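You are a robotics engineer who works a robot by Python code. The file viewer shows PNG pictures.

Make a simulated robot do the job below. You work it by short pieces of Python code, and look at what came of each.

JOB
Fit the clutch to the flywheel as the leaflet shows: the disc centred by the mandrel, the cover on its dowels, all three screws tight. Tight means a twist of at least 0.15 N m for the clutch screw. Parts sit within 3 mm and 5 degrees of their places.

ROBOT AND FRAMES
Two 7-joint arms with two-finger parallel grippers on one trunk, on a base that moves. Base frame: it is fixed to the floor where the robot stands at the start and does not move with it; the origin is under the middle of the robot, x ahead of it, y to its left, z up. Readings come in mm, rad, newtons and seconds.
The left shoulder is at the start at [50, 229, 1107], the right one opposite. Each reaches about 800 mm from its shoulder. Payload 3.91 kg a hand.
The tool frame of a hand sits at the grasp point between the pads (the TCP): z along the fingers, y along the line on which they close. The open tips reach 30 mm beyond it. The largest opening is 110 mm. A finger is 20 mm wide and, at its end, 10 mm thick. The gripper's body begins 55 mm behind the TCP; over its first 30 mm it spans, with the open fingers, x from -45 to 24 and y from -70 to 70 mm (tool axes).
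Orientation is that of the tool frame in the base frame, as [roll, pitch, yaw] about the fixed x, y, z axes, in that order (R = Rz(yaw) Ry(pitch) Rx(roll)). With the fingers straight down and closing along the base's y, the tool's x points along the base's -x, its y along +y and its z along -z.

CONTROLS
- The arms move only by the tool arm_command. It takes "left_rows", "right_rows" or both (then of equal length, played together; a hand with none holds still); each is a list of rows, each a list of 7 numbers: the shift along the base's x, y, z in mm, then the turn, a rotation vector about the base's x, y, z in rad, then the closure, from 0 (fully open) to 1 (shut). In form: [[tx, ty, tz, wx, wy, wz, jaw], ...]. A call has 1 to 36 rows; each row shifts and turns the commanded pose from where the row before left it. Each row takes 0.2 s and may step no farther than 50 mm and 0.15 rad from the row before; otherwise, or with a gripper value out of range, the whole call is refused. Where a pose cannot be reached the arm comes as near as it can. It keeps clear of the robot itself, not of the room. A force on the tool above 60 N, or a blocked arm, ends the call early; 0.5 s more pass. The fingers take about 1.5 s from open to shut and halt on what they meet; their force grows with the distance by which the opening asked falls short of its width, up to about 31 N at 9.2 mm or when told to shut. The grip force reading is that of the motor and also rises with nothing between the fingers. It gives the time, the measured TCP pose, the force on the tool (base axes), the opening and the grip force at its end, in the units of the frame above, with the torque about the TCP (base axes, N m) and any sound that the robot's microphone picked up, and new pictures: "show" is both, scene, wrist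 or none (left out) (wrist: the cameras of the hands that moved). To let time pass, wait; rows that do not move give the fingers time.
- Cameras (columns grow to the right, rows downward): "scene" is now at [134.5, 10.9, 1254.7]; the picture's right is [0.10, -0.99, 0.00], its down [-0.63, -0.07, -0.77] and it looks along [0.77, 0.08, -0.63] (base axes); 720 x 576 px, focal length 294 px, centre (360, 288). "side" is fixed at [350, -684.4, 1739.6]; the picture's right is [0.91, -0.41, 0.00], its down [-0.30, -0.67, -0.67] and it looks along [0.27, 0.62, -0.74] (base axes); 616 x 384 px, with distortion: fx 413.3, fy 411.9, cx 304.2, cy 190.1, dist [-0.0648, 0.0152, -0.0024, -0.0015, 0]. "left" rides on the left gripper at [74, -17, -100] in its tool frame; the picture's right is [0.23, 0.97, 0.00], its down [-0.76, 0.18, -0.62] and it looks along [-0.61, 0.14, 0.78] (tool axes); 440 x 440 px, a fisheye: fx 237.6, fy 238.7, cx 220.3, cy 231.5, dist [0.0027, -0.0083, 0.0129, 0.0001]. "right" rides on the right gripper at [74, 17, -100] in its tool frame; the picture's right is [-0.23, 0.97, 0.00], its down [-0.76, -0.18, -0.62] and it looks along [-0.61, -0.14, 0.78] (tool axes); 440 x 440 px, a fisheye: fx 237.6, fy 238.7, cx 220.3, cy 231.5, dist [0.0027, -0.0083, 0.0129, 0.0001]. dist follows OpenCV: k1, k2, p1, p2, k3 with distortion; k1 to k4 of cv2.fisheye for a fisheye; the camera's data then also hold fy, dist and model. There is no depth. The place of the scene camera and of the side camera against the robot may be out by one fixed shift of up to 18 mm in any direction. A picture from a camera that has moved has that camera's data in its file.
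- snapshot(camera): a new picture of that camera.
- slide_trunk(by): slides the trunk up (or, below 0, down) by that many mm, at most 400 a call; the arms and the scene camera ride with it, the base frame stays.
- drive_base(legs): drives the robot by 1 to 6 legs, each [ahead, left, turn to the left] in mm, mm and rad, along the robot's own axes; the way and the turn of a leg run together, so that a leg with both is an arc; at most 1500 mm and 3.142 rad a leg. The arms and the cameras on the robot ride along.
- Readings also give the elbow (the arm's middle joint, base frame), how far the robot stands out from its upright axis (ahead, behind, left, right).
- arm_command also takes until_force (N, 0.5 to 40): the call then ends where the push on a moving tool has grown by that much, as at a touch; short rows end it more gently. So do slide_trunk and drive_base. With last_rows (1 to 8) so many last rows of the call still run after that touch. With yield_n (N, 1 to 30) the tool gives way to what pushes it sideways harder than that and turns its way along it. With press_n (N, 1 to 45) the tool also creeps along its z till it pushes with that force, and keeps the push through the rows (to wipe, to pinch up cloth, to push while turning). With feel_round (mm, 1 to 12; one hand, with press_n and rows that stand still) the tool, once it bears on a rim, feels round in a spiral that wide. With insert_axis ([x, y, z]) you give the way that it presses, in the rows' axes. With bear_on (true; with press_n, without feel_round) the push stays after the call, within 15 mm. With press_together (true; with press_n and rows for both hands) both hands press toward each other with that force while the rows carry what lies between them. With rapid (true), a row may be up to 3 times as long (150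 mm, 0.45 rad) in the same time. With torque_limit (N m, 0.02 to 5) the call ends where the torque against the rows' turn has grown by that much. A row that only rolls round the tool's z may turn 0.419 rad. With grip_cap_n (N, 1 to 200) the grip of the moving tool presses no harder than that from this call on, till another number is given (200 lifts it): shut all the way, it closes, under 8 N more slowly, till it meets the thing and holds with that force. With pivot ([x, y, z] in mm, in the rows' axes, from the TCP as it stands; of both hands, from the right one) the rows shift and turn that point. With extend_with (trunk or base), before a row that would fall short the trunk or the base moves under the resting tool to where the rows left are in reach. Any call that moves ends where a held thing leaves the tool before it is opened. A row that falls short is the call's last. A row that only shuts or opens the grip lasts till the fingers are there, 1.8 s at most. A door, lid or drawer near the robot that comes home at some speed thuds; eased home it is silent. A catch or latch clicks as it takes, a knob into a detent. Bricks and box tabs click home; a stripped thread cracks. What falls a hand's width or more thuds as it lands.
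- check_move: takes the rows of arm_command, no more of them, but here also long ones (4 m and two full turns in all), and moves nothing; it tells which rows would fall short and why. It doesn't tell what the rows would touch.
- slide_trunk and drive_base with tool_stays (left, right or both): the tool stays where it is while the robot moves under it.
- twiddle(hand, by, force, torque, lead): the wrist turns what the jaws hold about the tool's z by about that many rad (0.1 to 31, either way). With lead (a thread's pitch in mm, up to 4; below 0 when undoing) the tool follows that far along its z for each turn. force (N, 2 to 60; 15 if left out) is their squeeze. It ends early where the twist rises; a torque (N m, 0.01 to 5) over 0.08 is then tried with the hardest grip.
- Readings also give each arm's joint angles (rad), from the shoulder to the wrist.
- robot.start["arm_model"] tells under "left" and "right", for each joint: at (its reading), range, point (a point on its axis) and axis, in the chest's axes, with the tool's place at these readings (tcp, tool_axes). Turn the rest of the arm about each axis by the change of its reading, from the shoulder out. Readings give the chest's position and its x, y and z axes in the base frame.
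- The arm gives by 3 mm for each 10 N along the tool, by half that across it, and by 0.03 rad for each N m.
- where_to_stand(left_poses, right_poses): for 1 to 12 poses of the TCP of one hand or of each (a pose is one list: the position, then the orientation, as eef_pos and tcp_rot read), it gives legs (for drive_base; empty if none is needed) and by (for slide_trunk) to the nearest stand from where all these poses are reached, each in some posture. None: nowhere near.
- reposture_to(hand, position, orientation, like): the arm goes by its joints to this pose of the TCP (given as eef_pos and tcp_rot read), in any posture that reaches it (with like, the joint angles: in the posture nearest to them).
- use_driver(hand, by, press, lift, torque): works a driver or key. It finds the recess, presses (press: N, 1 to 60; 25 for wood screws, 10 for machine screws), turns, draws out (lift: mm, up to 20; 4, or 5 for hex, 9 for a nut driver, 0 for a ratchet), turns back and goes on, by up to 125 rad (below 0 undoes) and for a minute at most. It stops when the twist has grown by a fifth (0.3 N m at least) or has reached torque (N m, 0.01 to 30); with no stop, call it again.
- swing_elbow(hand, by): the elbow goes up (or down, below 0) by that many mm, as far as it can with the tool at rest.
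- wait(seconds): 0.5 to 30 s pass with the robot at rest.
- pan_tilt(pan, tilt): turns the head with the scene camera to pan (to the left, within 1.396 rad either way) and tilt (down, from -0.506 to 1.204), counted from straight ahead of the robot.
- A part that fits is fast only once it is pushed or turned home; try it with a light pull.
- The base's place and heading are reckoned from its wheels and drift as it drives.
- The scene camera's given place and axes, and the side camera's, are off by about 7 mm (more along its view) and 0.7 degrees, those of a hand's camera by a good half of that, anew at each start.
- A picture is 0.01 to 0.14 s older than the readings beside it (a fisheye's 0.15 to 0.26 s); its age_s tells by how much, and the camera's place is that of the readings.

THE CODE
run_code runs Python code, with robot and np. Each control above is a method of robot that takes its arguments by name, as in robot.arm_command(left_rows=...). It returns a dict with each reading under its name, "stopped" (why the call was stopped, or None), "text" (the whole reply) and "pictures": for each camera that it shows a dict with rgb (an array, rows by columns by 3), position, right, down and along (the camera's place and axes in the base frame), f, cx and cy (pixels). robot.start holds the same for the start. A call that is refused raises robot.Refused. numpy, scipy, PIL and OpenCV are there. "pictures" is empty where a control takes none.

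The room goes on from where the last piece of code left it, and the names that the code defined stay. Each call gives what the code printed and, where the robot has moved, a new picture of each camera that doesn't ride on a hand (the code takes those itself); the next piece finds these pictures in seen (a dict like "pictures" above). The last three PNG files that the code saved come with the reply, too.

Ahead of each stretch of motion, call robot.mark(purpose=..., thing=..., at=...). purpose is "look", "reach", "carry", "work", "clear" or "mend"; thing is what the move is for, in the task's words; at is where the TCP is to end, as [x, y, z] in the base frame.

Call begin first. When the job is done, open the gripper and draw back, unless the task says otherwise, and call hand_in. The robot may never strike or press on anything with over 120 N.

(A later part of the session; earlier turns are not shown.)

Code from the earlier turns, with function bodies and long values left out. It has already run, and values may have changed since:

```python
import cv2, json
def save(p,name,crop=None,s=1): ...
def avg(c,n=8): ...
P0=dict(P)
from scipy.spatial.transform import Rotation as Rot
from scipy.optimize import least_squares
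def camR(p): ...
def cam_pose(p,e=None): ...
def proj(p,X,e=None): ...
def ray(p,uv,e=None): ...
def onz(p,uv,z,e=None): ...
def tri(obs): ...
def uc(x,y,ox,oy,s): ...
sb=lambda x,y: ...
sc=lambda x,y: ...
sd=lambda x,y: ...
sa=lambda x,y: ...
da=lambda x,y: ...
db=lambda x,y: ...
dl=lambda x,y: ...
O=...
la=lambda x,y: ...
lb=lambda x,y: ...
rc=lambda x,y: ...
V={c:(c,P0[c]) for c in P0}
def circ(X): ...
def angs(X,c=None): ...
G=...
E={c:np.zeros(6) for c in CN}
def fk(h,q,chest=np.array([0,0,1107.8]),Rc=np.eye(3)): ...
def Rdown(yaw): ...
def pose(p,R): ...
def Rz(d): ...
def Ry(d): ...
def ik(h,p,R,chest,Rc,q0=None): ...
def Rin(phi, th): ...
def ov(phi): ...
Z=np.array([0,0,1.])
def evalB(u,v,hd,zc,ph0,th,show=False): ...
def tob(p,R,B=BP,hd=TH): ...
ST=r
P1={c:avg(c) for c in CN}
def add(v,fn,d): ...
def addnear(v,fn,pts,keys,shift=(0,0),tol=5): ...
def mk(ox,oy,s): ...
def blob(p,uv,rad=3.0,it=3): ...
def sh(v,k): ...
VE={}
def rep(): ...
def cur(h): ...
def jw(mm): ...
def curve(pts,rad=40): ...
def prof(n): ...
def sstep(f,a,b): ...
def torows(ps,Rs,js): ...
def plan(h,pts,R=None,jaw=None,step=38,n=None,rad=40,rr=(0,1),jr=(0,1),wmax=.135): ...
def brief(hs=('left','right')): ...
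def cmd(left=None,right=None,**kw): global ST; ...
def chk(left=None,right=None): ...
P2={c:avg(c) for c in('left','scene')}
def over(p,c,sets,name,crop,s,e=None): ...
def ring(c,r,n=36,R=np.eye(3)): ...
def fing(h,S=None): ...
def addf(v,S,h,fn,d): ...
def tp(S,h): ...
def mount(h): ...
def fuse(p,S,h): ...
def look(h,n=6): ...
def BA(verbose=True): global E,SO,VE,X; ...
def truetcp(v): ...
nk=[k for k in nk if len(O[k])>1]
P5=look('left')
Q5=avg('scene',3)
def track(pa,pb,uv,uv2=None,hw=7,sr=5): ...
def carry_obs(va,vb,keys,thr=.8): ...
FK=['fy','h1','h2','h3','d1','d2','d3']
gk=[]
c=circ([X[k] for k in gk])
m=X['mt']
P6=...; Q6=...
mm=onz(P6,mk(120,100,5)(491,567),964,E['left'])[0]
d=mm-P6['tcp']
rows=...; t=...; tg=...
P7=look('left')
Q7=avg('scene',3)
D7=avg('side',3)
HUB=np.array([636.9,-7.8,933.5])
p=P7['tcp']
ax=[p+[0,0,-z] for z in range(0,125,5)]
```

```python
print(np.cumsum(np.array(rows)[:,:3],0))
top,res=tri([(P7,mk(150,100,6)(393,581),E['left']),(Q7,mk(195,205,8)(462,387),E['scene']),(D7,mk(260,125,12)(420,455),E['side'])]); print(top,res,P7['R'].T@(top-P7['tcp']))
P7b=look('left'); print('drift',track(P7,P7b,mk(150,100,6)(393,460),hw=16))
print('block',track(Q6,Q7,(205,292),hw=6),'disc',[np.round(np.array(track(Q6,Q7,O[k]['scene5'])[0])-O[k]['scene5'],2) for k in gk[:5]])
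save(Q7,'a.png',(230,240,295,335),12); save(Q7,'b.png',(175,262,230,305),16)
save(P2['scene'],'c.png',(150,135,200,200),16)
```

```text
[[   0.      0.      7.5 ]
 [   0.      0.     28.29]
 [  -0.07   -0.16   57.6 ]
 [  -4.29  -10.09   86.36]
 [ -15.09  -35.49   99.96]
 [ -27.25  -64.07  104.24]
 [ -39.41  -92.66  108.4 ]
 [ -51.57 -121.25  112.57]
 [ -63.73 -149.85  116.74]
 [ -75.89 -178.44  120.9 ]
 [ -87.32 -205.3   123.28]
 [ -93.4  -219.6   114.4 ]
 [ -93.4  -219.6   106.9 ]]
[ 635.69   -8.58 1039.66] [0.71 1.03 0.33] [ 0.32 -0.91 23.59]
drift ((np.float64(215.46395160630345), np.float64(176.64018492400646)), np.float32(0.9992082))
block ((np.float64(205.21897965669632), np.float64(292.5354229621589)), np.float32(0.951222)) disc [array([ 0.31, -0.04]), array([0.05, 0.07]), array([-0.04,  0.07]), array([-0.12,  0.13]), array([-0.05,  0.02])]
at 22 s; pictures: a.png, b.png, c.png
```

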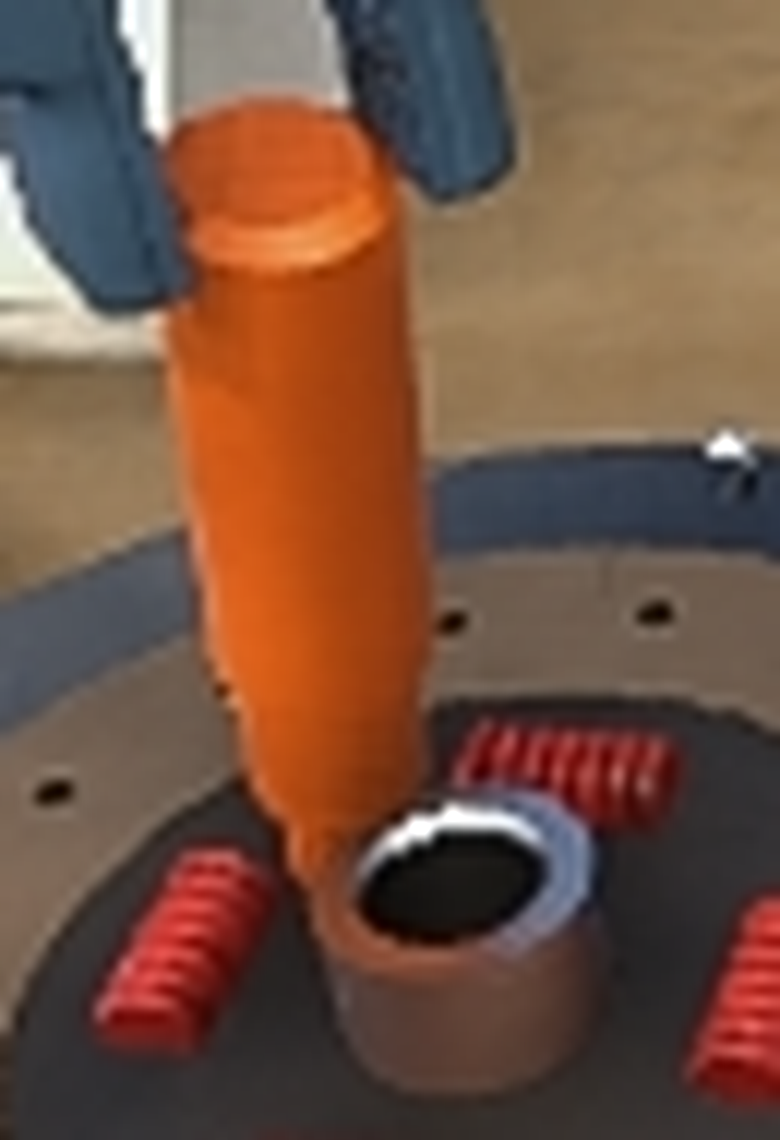

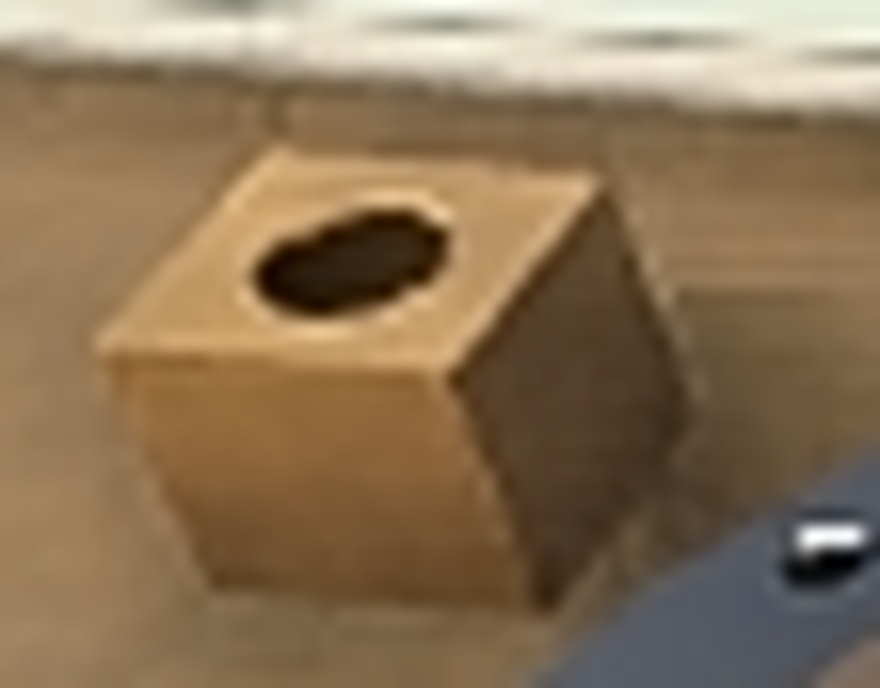

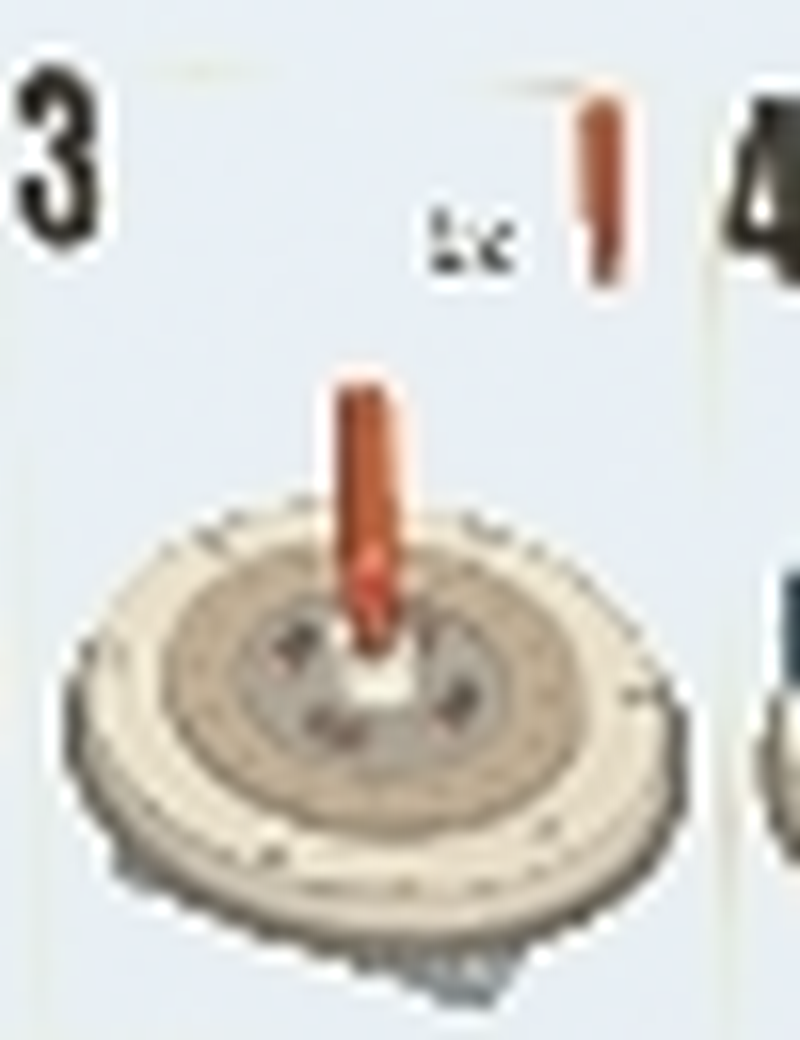

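```python
def edges(p,rowsy,x0,x1,score):
    im=p['rgb'].astype(float); out=[]
    for y in rowsy:
        s=score(im[y,x0:x1]); j=s.argmax(); 
        hi=np.median(s[s>.7*s.max()]); 
        l=j
        while l>0 and s[l]>hi*.62: l-=1
        r=j
        while r<len(s)-1 and s[r]>hi*.62: r+=1
        def cross(a,b,step):
            lo=s[max(0,min(len(s)-1,a+step))]; h=s[b-step]; 
            idx=[a+step,a,b,b-step]; fr=np.clip((s[[a,b]]-lo)/(h-lo),0,1).sum(); return fr
        out.append(((x0+l+2-cross(l,l+1,-1),y+.5),(x0+r-1+cross(r,r-1,1),y+.5)))
    return np.array(out)
org=lambda a:(a[:,0]-a[:,1])/(a[:,0]+20)
def fitaxis(obs,p0,r0,fixp=None):
    rays=[ray(p,uv.reshape(-1,2),e) for p,uv,e in obs]
    def f(x):
        a=np.array([x[2],x[3],-1]); a/=np.linalg.norm(a); c=np.array([x[0],x[1],p0[2]]); r=[]
        for i,(t,d) in enumerate(rays):
            n=np.cross(d,a); n/=np.linalg.norm(n,axis=1)[:,None]; r.append(np.abs(n@(c-t))-x[4+i])
        return np.concatenate(r)
    s=least_squares(f,[p0[0],p0[1],0,0]+[r0]*len(obs),loss='soft_l1',f_scale=.3); a=np.array([s.x[2],s.x[3],-1]); a/=np.linalg.norm(a)
    return np.r_[s.x[:2],p0[2]],a,s.x[4:],np.std(s.fun)
e1=edges(Q7,range(267,291),240,272,org); e2=edges(D7,range(170,180),285,306,org)
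c,a,rr,sd_=fitaxis([(Q7,e1,E['scene']),(D7,e2,E['side'])],top,13); print(c,a,rr,sd_,np.degrees(np.arccos(-a[2])),P7['R'].T@a)
print('tip',c+120*a,np.linalg.norm((c+110*a-HUB)[:2]))
def frame(a):
    x=np.cross([0,1,0],a); x/=np.linalg.norm(x); return np.array([x,np.cross(a,x),a]).T
over(Q7,'scene',[ring(c+3*a,13,20,frame(a)),ring(c+80*a,13,20,frame(a)),ring(c+105*a,10,20,frame(a)),ring(c+120*a,6,20,frame(a))],'a.png',(230,240,295,335),12)
```

```text
[ 636.73   -8.36 1039.66] [ 0.07  0.18 -0.98] [12.79 13.9 ] 0.4289873063926028 11.140218007937426 [-0.18  0.05  0.98]
tip [644.9   13.34 921.92] 20.6725763299483
at 22 s; pictures: a.png
```

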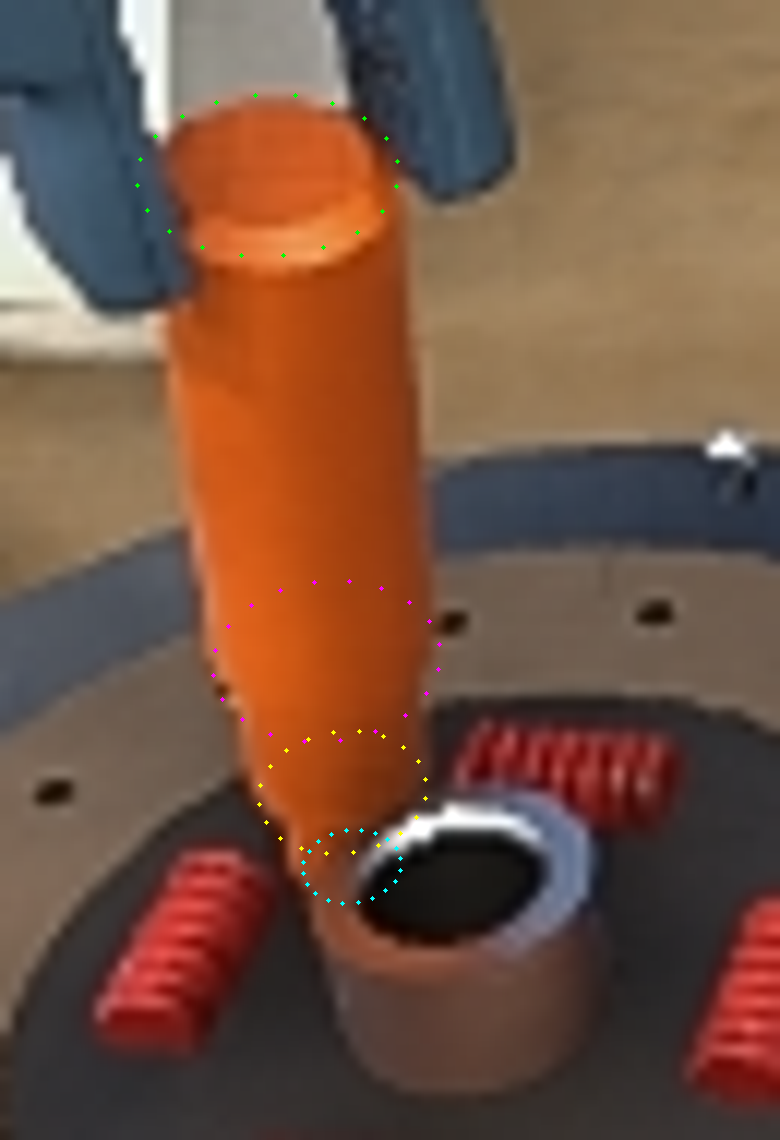

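```python
def align(a,b=(0,0,-1)):
    a=np.array(a,float)/np.linalg.norm(a); n=np.cross(a,b); s=np.linalg.norm(n); return n/s*np.arctan2(s,a@np.array(b)) if s>1e-9 else np.zeros(3)
a=np.array([.075,.2,-.977]); rv=align(a)
p0,R0=cur('left'); off=c-P7['tcp']
lift=np.array([0,2,6,11,16,20,23,25,26,26.5,27,27]); fr=np.array([0,0,0,0,0,.05,.17,.35,.57,.78,.93,1])
away=np.array([0,.5,1,1,1,1,.8,.6,.4,.2,.1,0])
ps=[p0+off+l*Z+w*np.array([.4,1,0])-Rot.from_rotvec(rv*f).apply(off) for l,f,w in zip(lift,fr,away)]
rows=torows(ps,[Rot.from_rotvec(rv*f).as_matrix()@R0 for f in fr],[1]*len(ps))
t=chk(left=rows)
robot.mark(purpose='mend',thing='mandrel',at=list(map(float,ps[-1])))
if 'every row' in t: cmd(left=rows)
P8=look('left'); Q8=avg('scene',3); D8=avg('side',3)
ax=[HUB+[0,0,z] for z in range(0,140,5)]
over(P8,'left',[ax,ring(HUB,17,24)],'a.png',(150,100,290,290),6)
over(Q8,'scene',[ax,ring(HUB,17,16)],'b.png',(195,195,315,335),8)
over(D8,'side',[ax,ring(HUB,17,16)],'c.png',(260,120,330,210),12)
```

```text
check: every row is in reach
t 24.9 stopped: None chest [242.0, -251.4, 1107.4]
left [638.1, -3.3, 1089.0] [-3.089, -0.208, -2.19] F [-0.7, 0.2, -0.6] M [0.03, 0.02, 0.0] w 24.5 g 30.9 q [1.939, 0.778, -1.539, 1.676, -1.072, 1.738, -1.375]
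  > left joints allow a turn about the tool's z of: [1.745, -4.712]
at 25 s; pictures: scene, side, a.png, b.png, c.png
```

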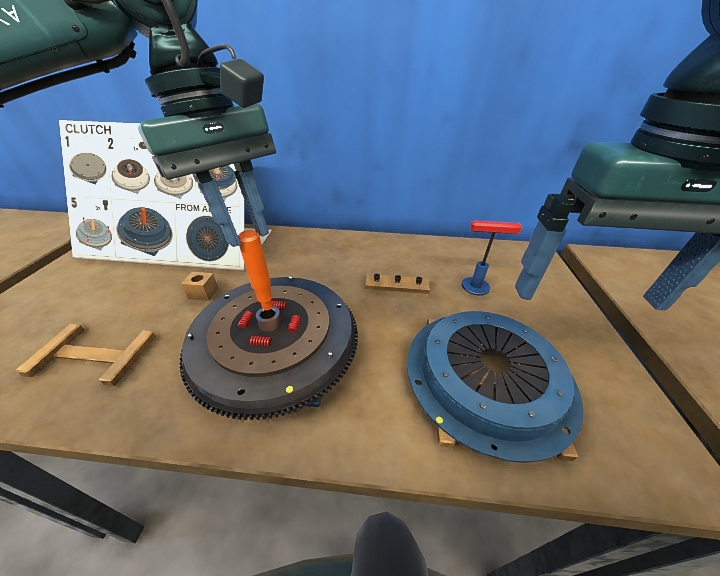

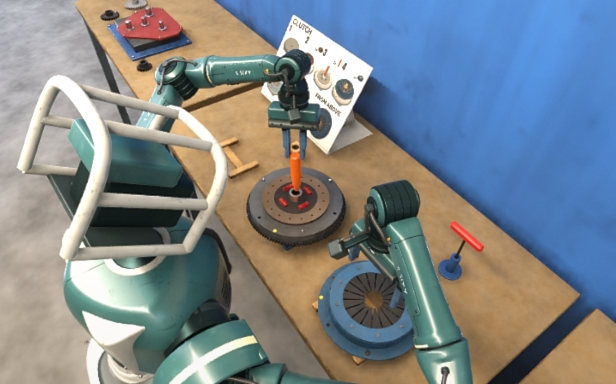

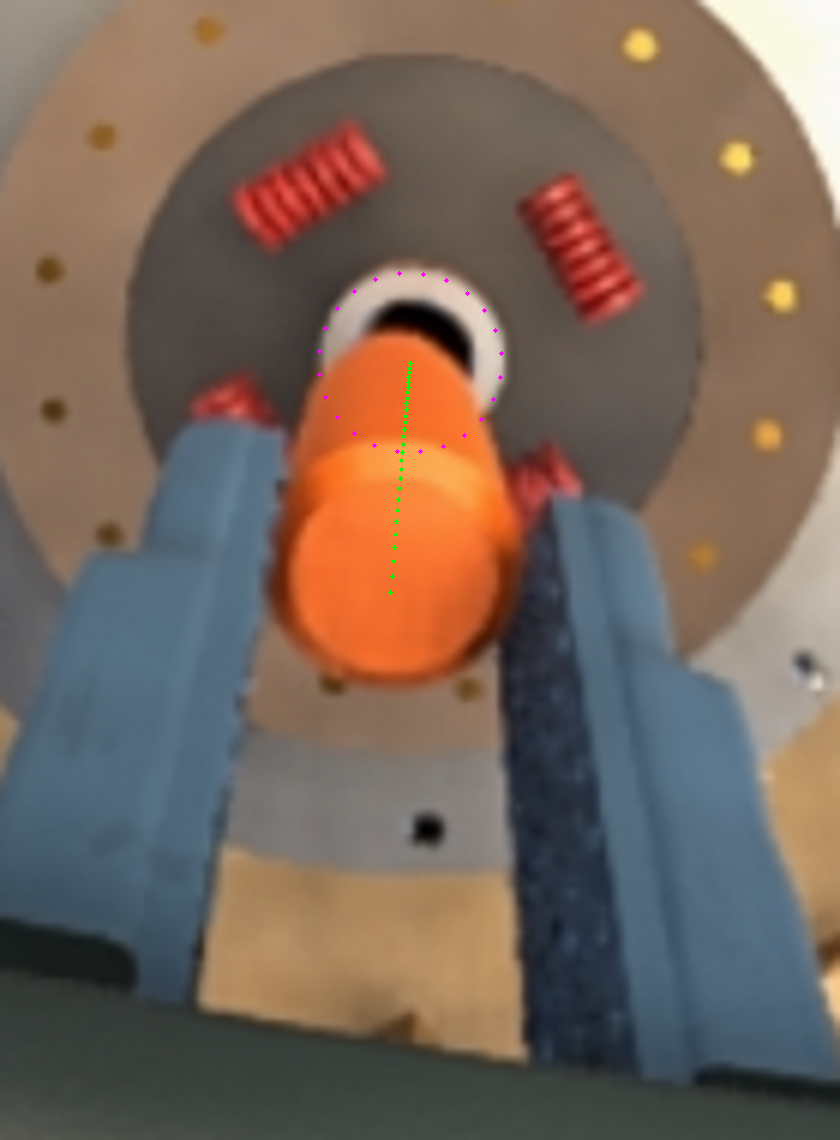

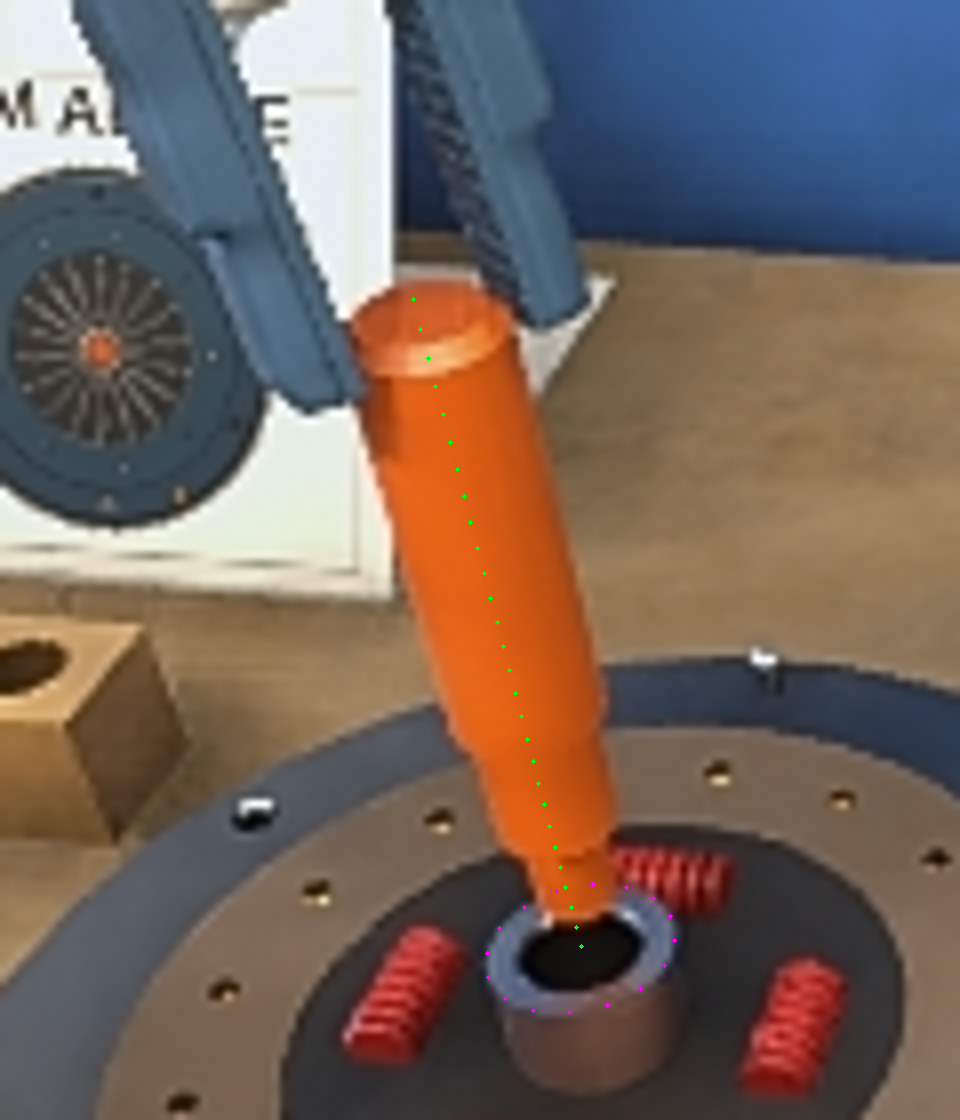

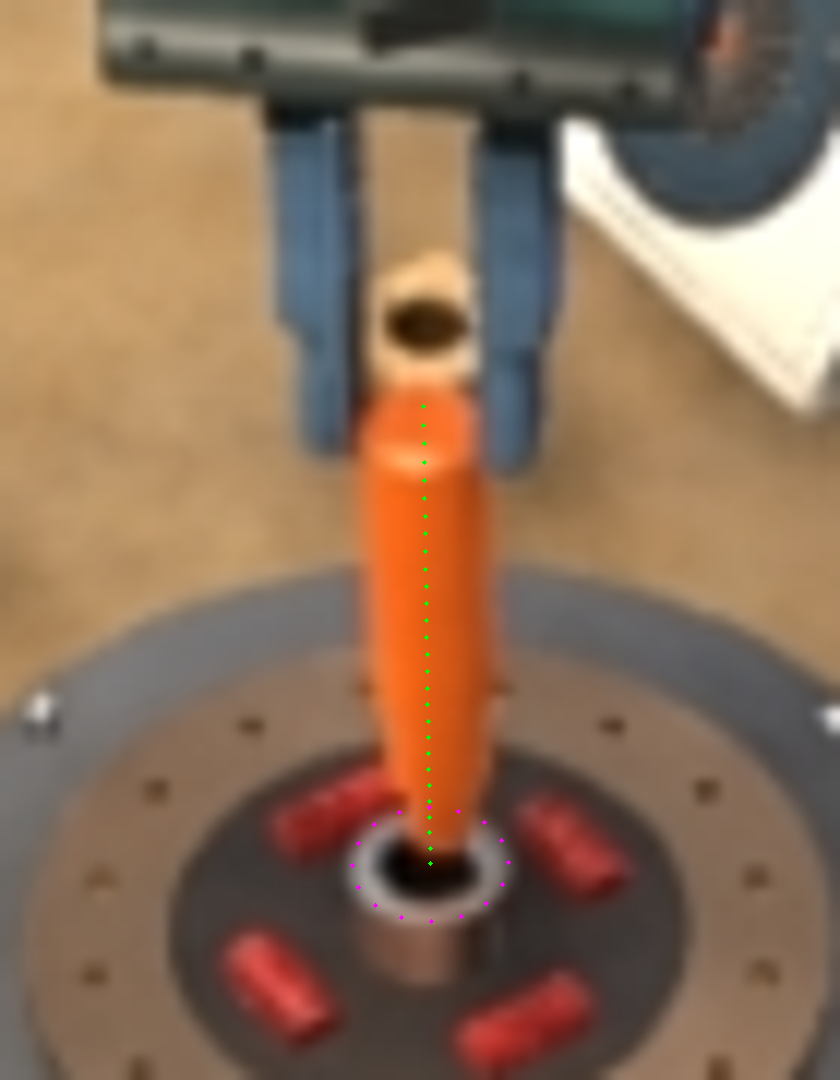

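```python
top,res=tri([(P8,mk(150,100,6)(393,581),E['left']),(Q8,mk(195,195,8)(430,314),E['scene']),(D8,mk(260,120,12)(421,415),E['side'])]); print(top,res)
tip,res=tri([(Q8,mk(195,195,8)(578,902),E['scene']),(D8,mk(260,120,12)(440,835),E['side'])]); print(tip,res)
hb,res=tri([(Q8,mk(195,195,8)(582,949),E['scene']),(D8,mk(260,120,12)(430,866),E['side'])]); print('hub',hb,res)
e1=edges(Q8,range(250,282),236,276,org); e2=edges(D8,range(161,178),285,306,org)
c,a,rr,sd_=fitaxis([(Q8,e1,E['scene']),(D8,e2,E['side'])],top,13); print(c,a*100,rr,sd_,c+120*a)
# hand camera: lateral offsets of the outline against the hub axis
lm=mk(150,100,6)
for nm,z,q in(('hub',933.5,(413,355)),('shoulder',986,(393,410)),('top',1066,(393,581))): print(nm,onz(P8,lm(*q),z,E['left']))
```

```text
[ 636.57   -8.88 1066.8 ] [0.59 1.28 0.77]
[639.15  -8.03 942.62] [0.37 0.37]
hub [636.74  -8.01 933.15] [0.04 0.04]
[ 635.46  -10.04 1066.8 ] [  2.22   1.12 -99.97] [12.88 13.48] 0.5039649002595371 [638.12  -8.69 946.83]
hub [[635.79  -9.12 933.5 ]]
shoulder [[638.07  -9.85 986.  ]]
top [[ 636.66   -8.03 1066.  ]]
at 25 s; pictures: none, as the robot has not moved
```

```python
rv=align([2.6,1.0,-122]); p0,R0=cur('left'); off=top-P8['tcp']
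dz=np.array([0,3,7,12,17,22,26,29,32,35,38,41,44,47,49.5,52,54,55.5,57]); fr=np.clip(dz/12,0,1)
ps=[p0+off-l*Z+f*np.array([.4,1.1,0])-Rot.from_rotvec(rv*f).apply(off) for l,f in zip(dz,fr)]
rows=torows(ps,[Rot.from_rotvec(rv*f).as_matrix()@R0 for f in fr],[1]*len(ps))
robot.mark(purpose='carry',thing='mandrel',at=list(map(float,ps[-3])))
cmd(left=rows,until_force=6)
P9=look('left'); Q9=avg('scene',3); D9=avg('side',3)
over(Q9,'scene',[ax,ring(HUB,17,16)],'b.png',(195,205,315,345),8)
over(D9,'side',[ax,ring(HUB,17,16)],'c.png',(260,120,330,210),12)
```

```text
t 28.8 stopped: None chest [241.7, -251.6, 1107.5]
left [638.8, -2.3, 1035.0] [-3.099, -0.23, -2.188] F [-0.5, 1.0, 4.2] M [0.02, 0.14, -0.01] w 24.5 g 30.8 q [1.834, 0.812, -1.567, 1.737, -1.136, 1.651, -1.388]
  > left joints allow a turn about the tool's z of: [1.571, -4.712]
at 29 s; pictures: scene, side, b.png, c.png
```

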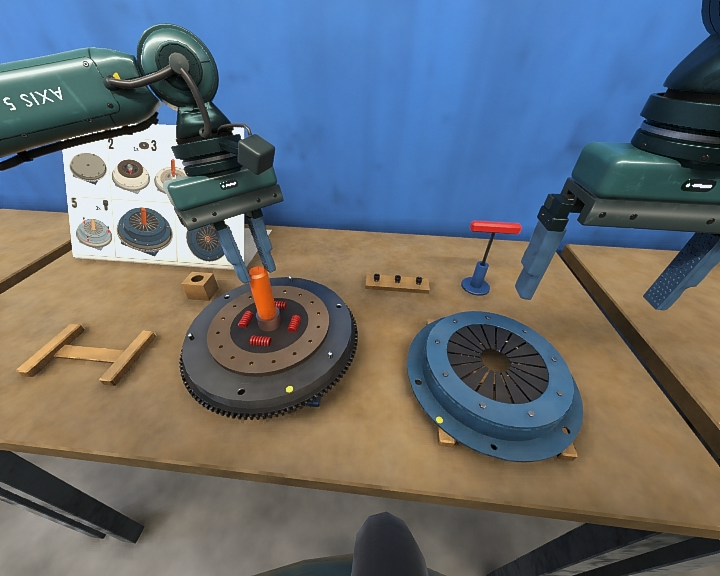

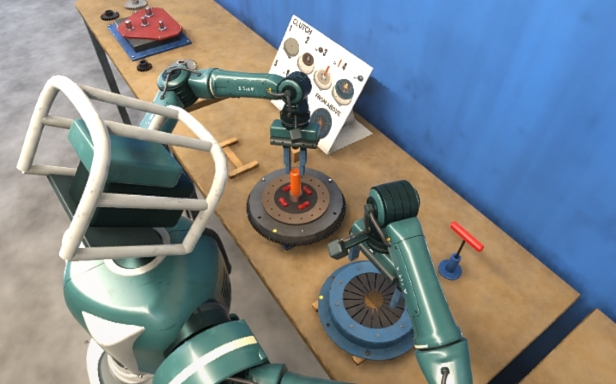

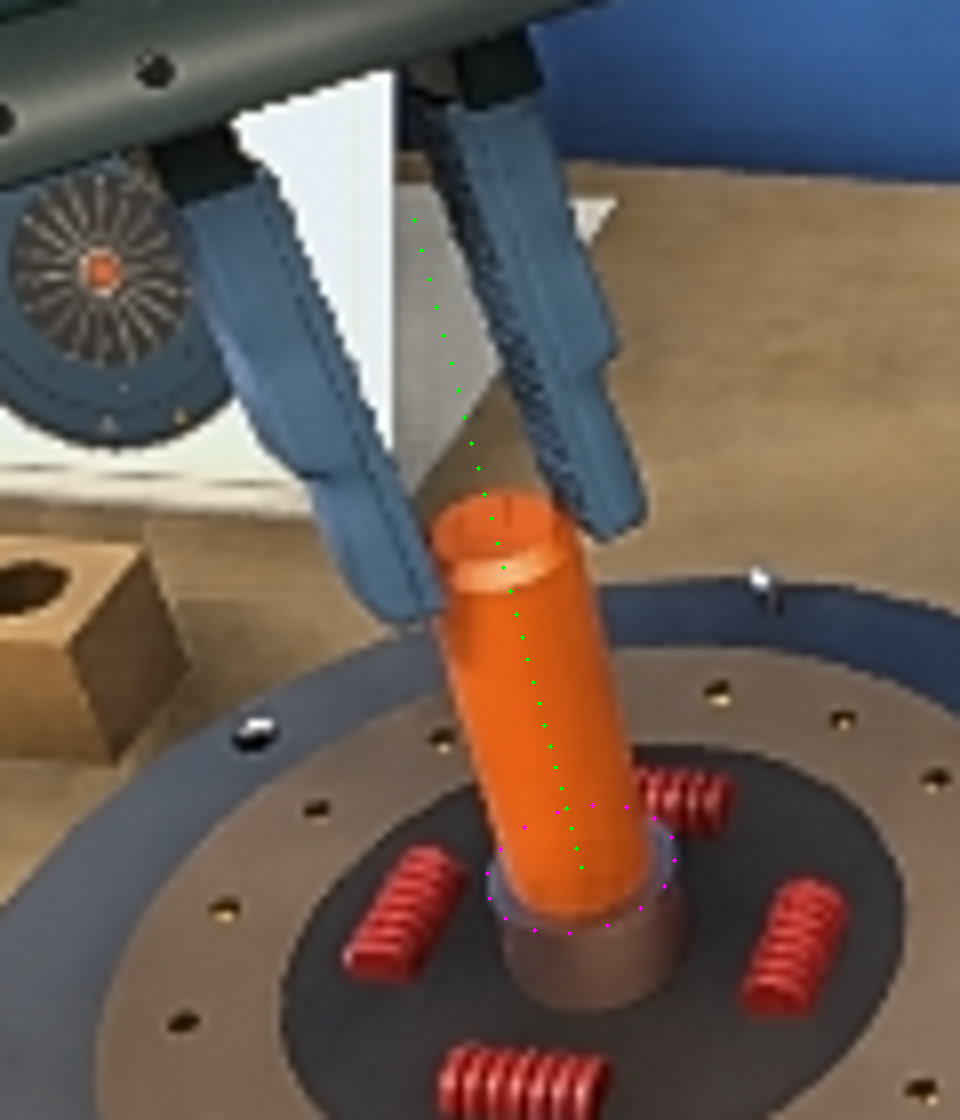

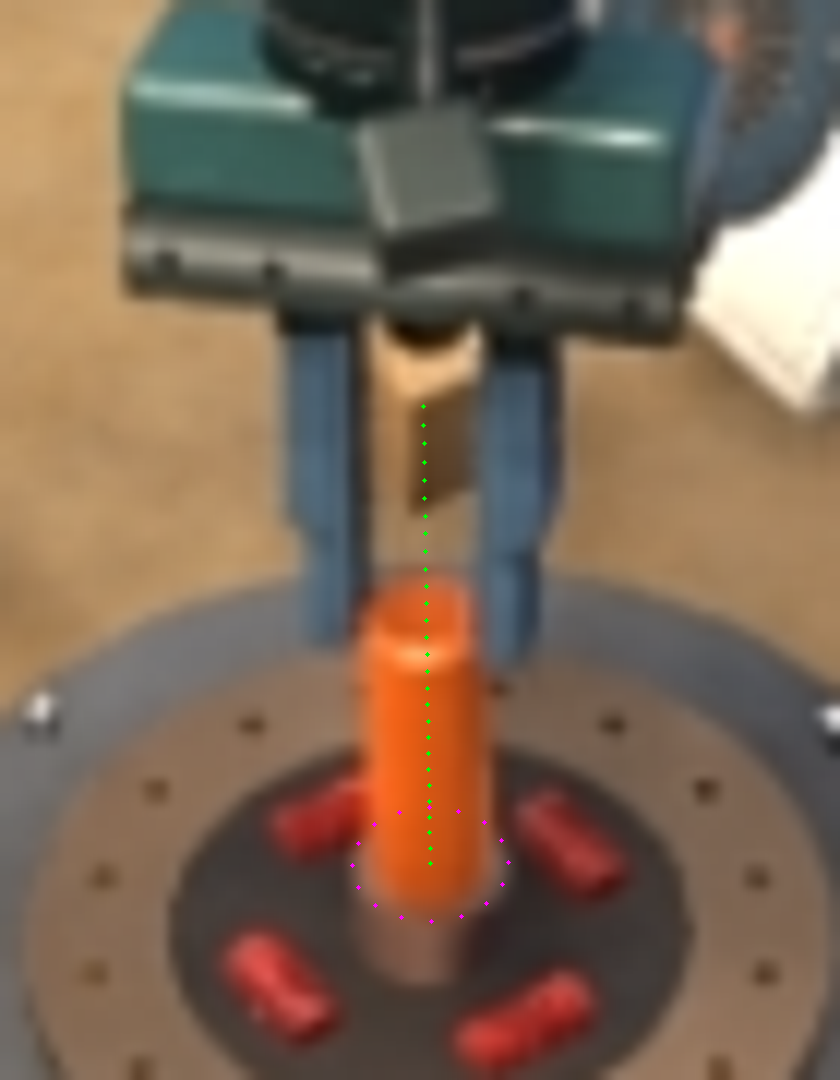

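```python
robot.mark(purpose='work',thing='mandrel',at=[638.8,-2.3,1033])
cmd(left=[[0,0,-1,0,0,0,1]]*4,until_force=12)
P10=look('left'); Q10=avg('scene',3); D10=avg('side',3)
print(track(Q9,Q10,mk(195,205,8)(503,560),hw=8),mk(195,205,8)(503,560),track(Q9,Q10,(290,390),hw=8))
print(track(P9,P10,mk(150,100,6)(393,581),hw=18),mk(150,100,6)(393,581))
print(tri([(Q9,mk(195,205,8)(500,526),E['scene']),(D9,mk(260,120,12)(424,612),E['side']),(P9,mk(150,100,6)(393,581),E['left'])]))
print('shoulder before',[ (z,((proj(Q8,ring([637.5,-8.5,z],13,72),E['scene'])-[195,195])*8)[:,1].max().round()) for z in (984,986,988,990,992)])
save(Q10,'a.png',(235,255,300,340),12); save(Q8,'b.png',(235,255,300,340),12)
```

```text
t 29.9 stopped: None chest [241.8, -251.3, 1108.3]
left [638.6, -2.1, 1035.0] [-3.097, -0.231, -2.189] F [-1.2, 1.2, 14.7] M [0.05, 0.22, -0.02] w 24.5 g 30.8 q [1.833, 0.812, -1.567, 1.737, -1.138, 1.651, -1.388]
  > left joints allow a turn about the tool's z of: [1.571, -4.712]
((np.float64(257.7210272103548), np.float64(275.0015869438648)), np.float32(0.9448996)) (257.875, 275.0) ((np.float64(290.1536854207516), np.float64(389.7920486330986)), np.float32(0.94530565))
((np.float64(215.43982683122158), np.float64(196.87174704670906)), np.float32(0.9967358)) (215.5, 196.83333333333331)
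(array([ 636.64,   -8.17, 1012.01]), array([0.91, 0.57, 0.77]))
shoulder before [(984, np.float64(785.0)), (986, np.float64(776.0)), (988, np.float64(766.0)), (990, np.float64(757.0)), (992, np.float64(748.0))]
at 30 s; pictures: scene, side, a.png, b.png
```

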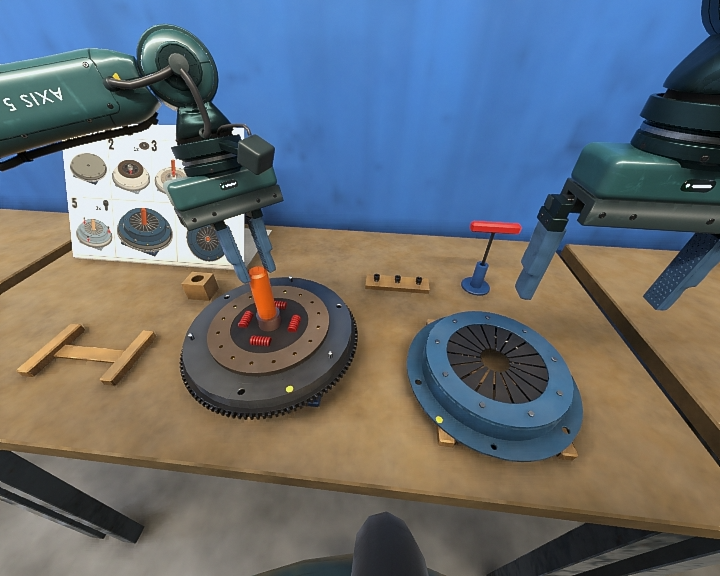

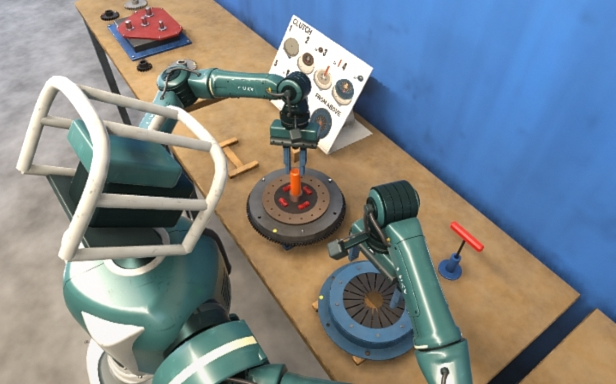

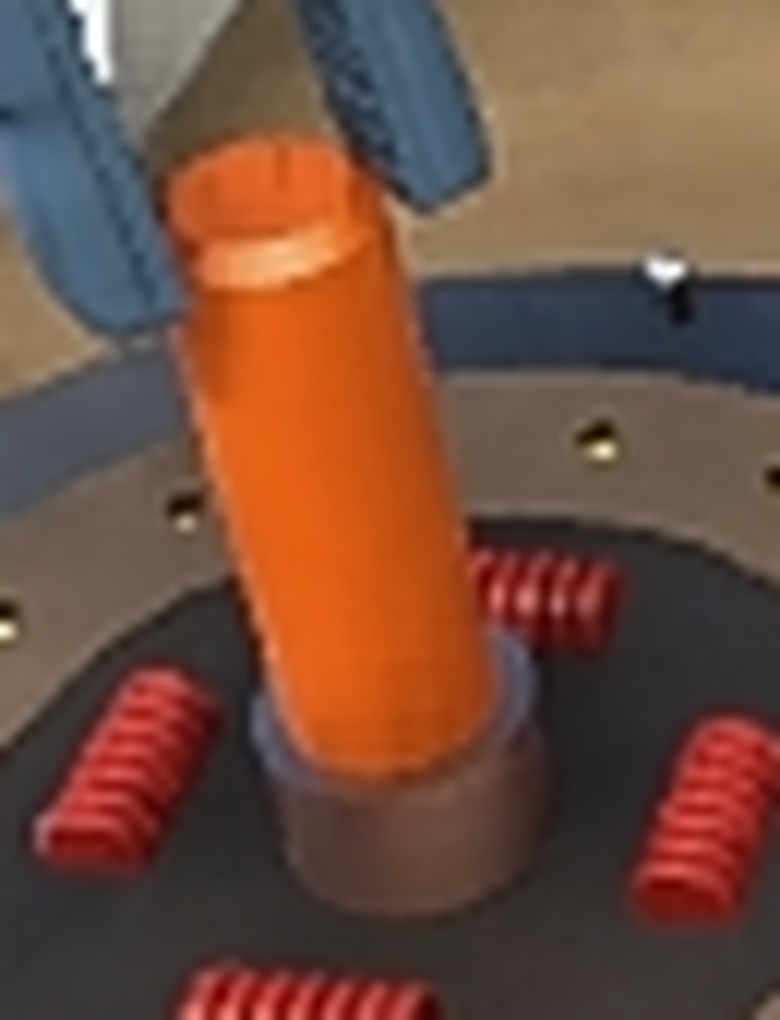

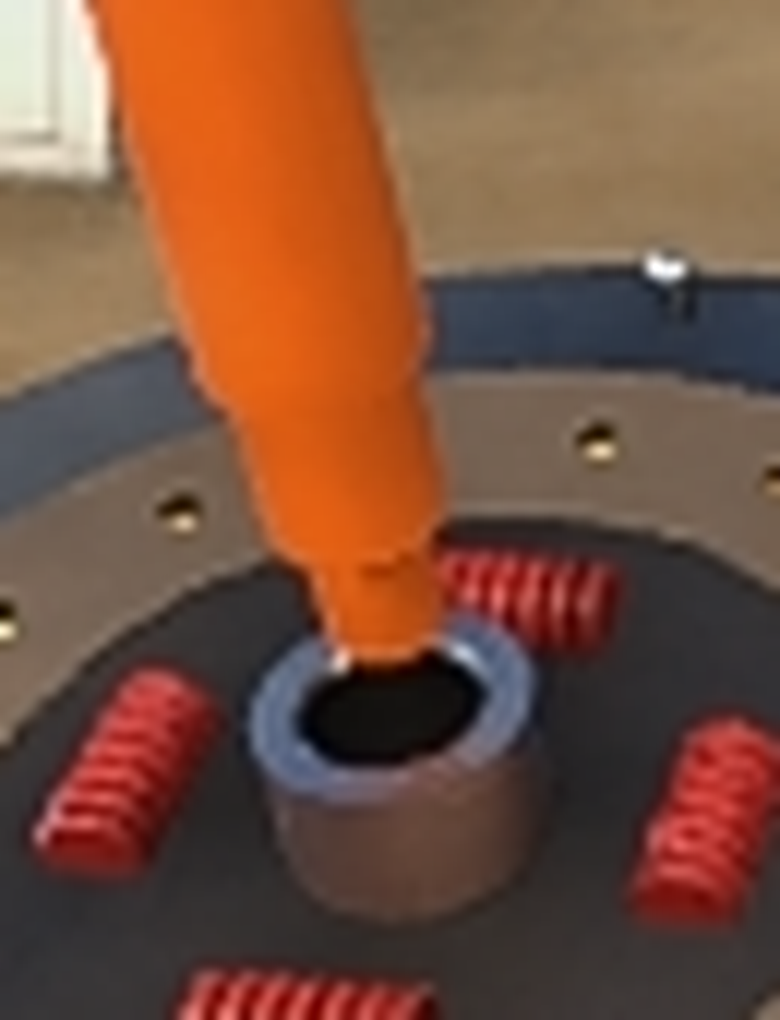

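```python
CC=np.r_[circ([X[k] for k in G['ctop']])[0],0]; FC=np.r_[X['fc'][:2],0]; print(CC,FC,X['cr1'][2],X['cy'][2]); rep()
over(P1['scene'],'scene',[ring(CC+893.5*Z,100,48),ring(CC+860*Z,101,48),ring(CC+860*Z,125,48),ring(CC+892*Z,21,16)],'a.png',(395,295,595,475),6)
over(V['right1'][1],'right',[ring(CC+893.5*Z,100,48),ring(CC+860*Z,101,48),ring(CC+860*Z,125,48),ring(CC+892*Z,21,16)],'b.png',(150,60,335,230),6,E['right']+VE['right1'])
def seq(ph0,th,zs=899,dzc=165):
    out={}
    for h,o in(('left',0),('right',180)):
        p,R=cur(h); ps=[p];Rs=[R]
        if h=='left': ps.append(p+[30,-60,25]);Rs.append(R)
        else: ps.append(p+[0,-40,-30]);Rs.append(Rz(-50)@R)
        for f,z in[(0,zs+50),(0,zs),(0,zs+60),(.15,zs+130),(.35,zs+dzc),(.6,zs+dzc),(.8,zs+dzc),(1,zs+dzc),(1,zs+100),(1,zs+48)]:
            ph=ph0+o+75.1*f; ps.append(CC+(FC-CC)*f+105*ov(ph)+z*Z); Rs.append(Rin(ph,th))
        out[h]=torows(ps,Rs,[0]*len(ps))
    return out
print()
for ph0,th in((62,30),(58,30),(66,30),(62,22)):
    print(ph0,th); chk(**seq(ph0,th))
```

```text
[ 682.3  -344.11    0.  ] [637.19  -7.35   0.  ] 894.6399561242358 860.8391490266986
disc (array([545.68, 280.39]), np.float64(74.85944191666934), np.float64(0.15159095978346457)) 864.5595877748573 cover (array([ 682.3 , -344.11]), np.float64(84.85559688464642), np.float64(0.11964655843883168)) 894.6399561242358
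fy 118.76 [-139.89]; h1 112.37 [-169.83]; h2 112.97 [-49.81]; h3 112.49 [70.03]; d1 113.04 [120.11]; d2 112.86 [-104.94]; d3 113.03 [10.16]; cy 119.06 [145.04]; ca 113.48 [115.18]; cb 113.25 [180.]; cc 113.08 [-125.07]; 
62 30
check: every row is in reach
58 30
check: every row is in reach
66 30
check: every row is in reach
62 22
check: every row is in reach
at 30 s; pictures: scene, side, a.png, b.png
```

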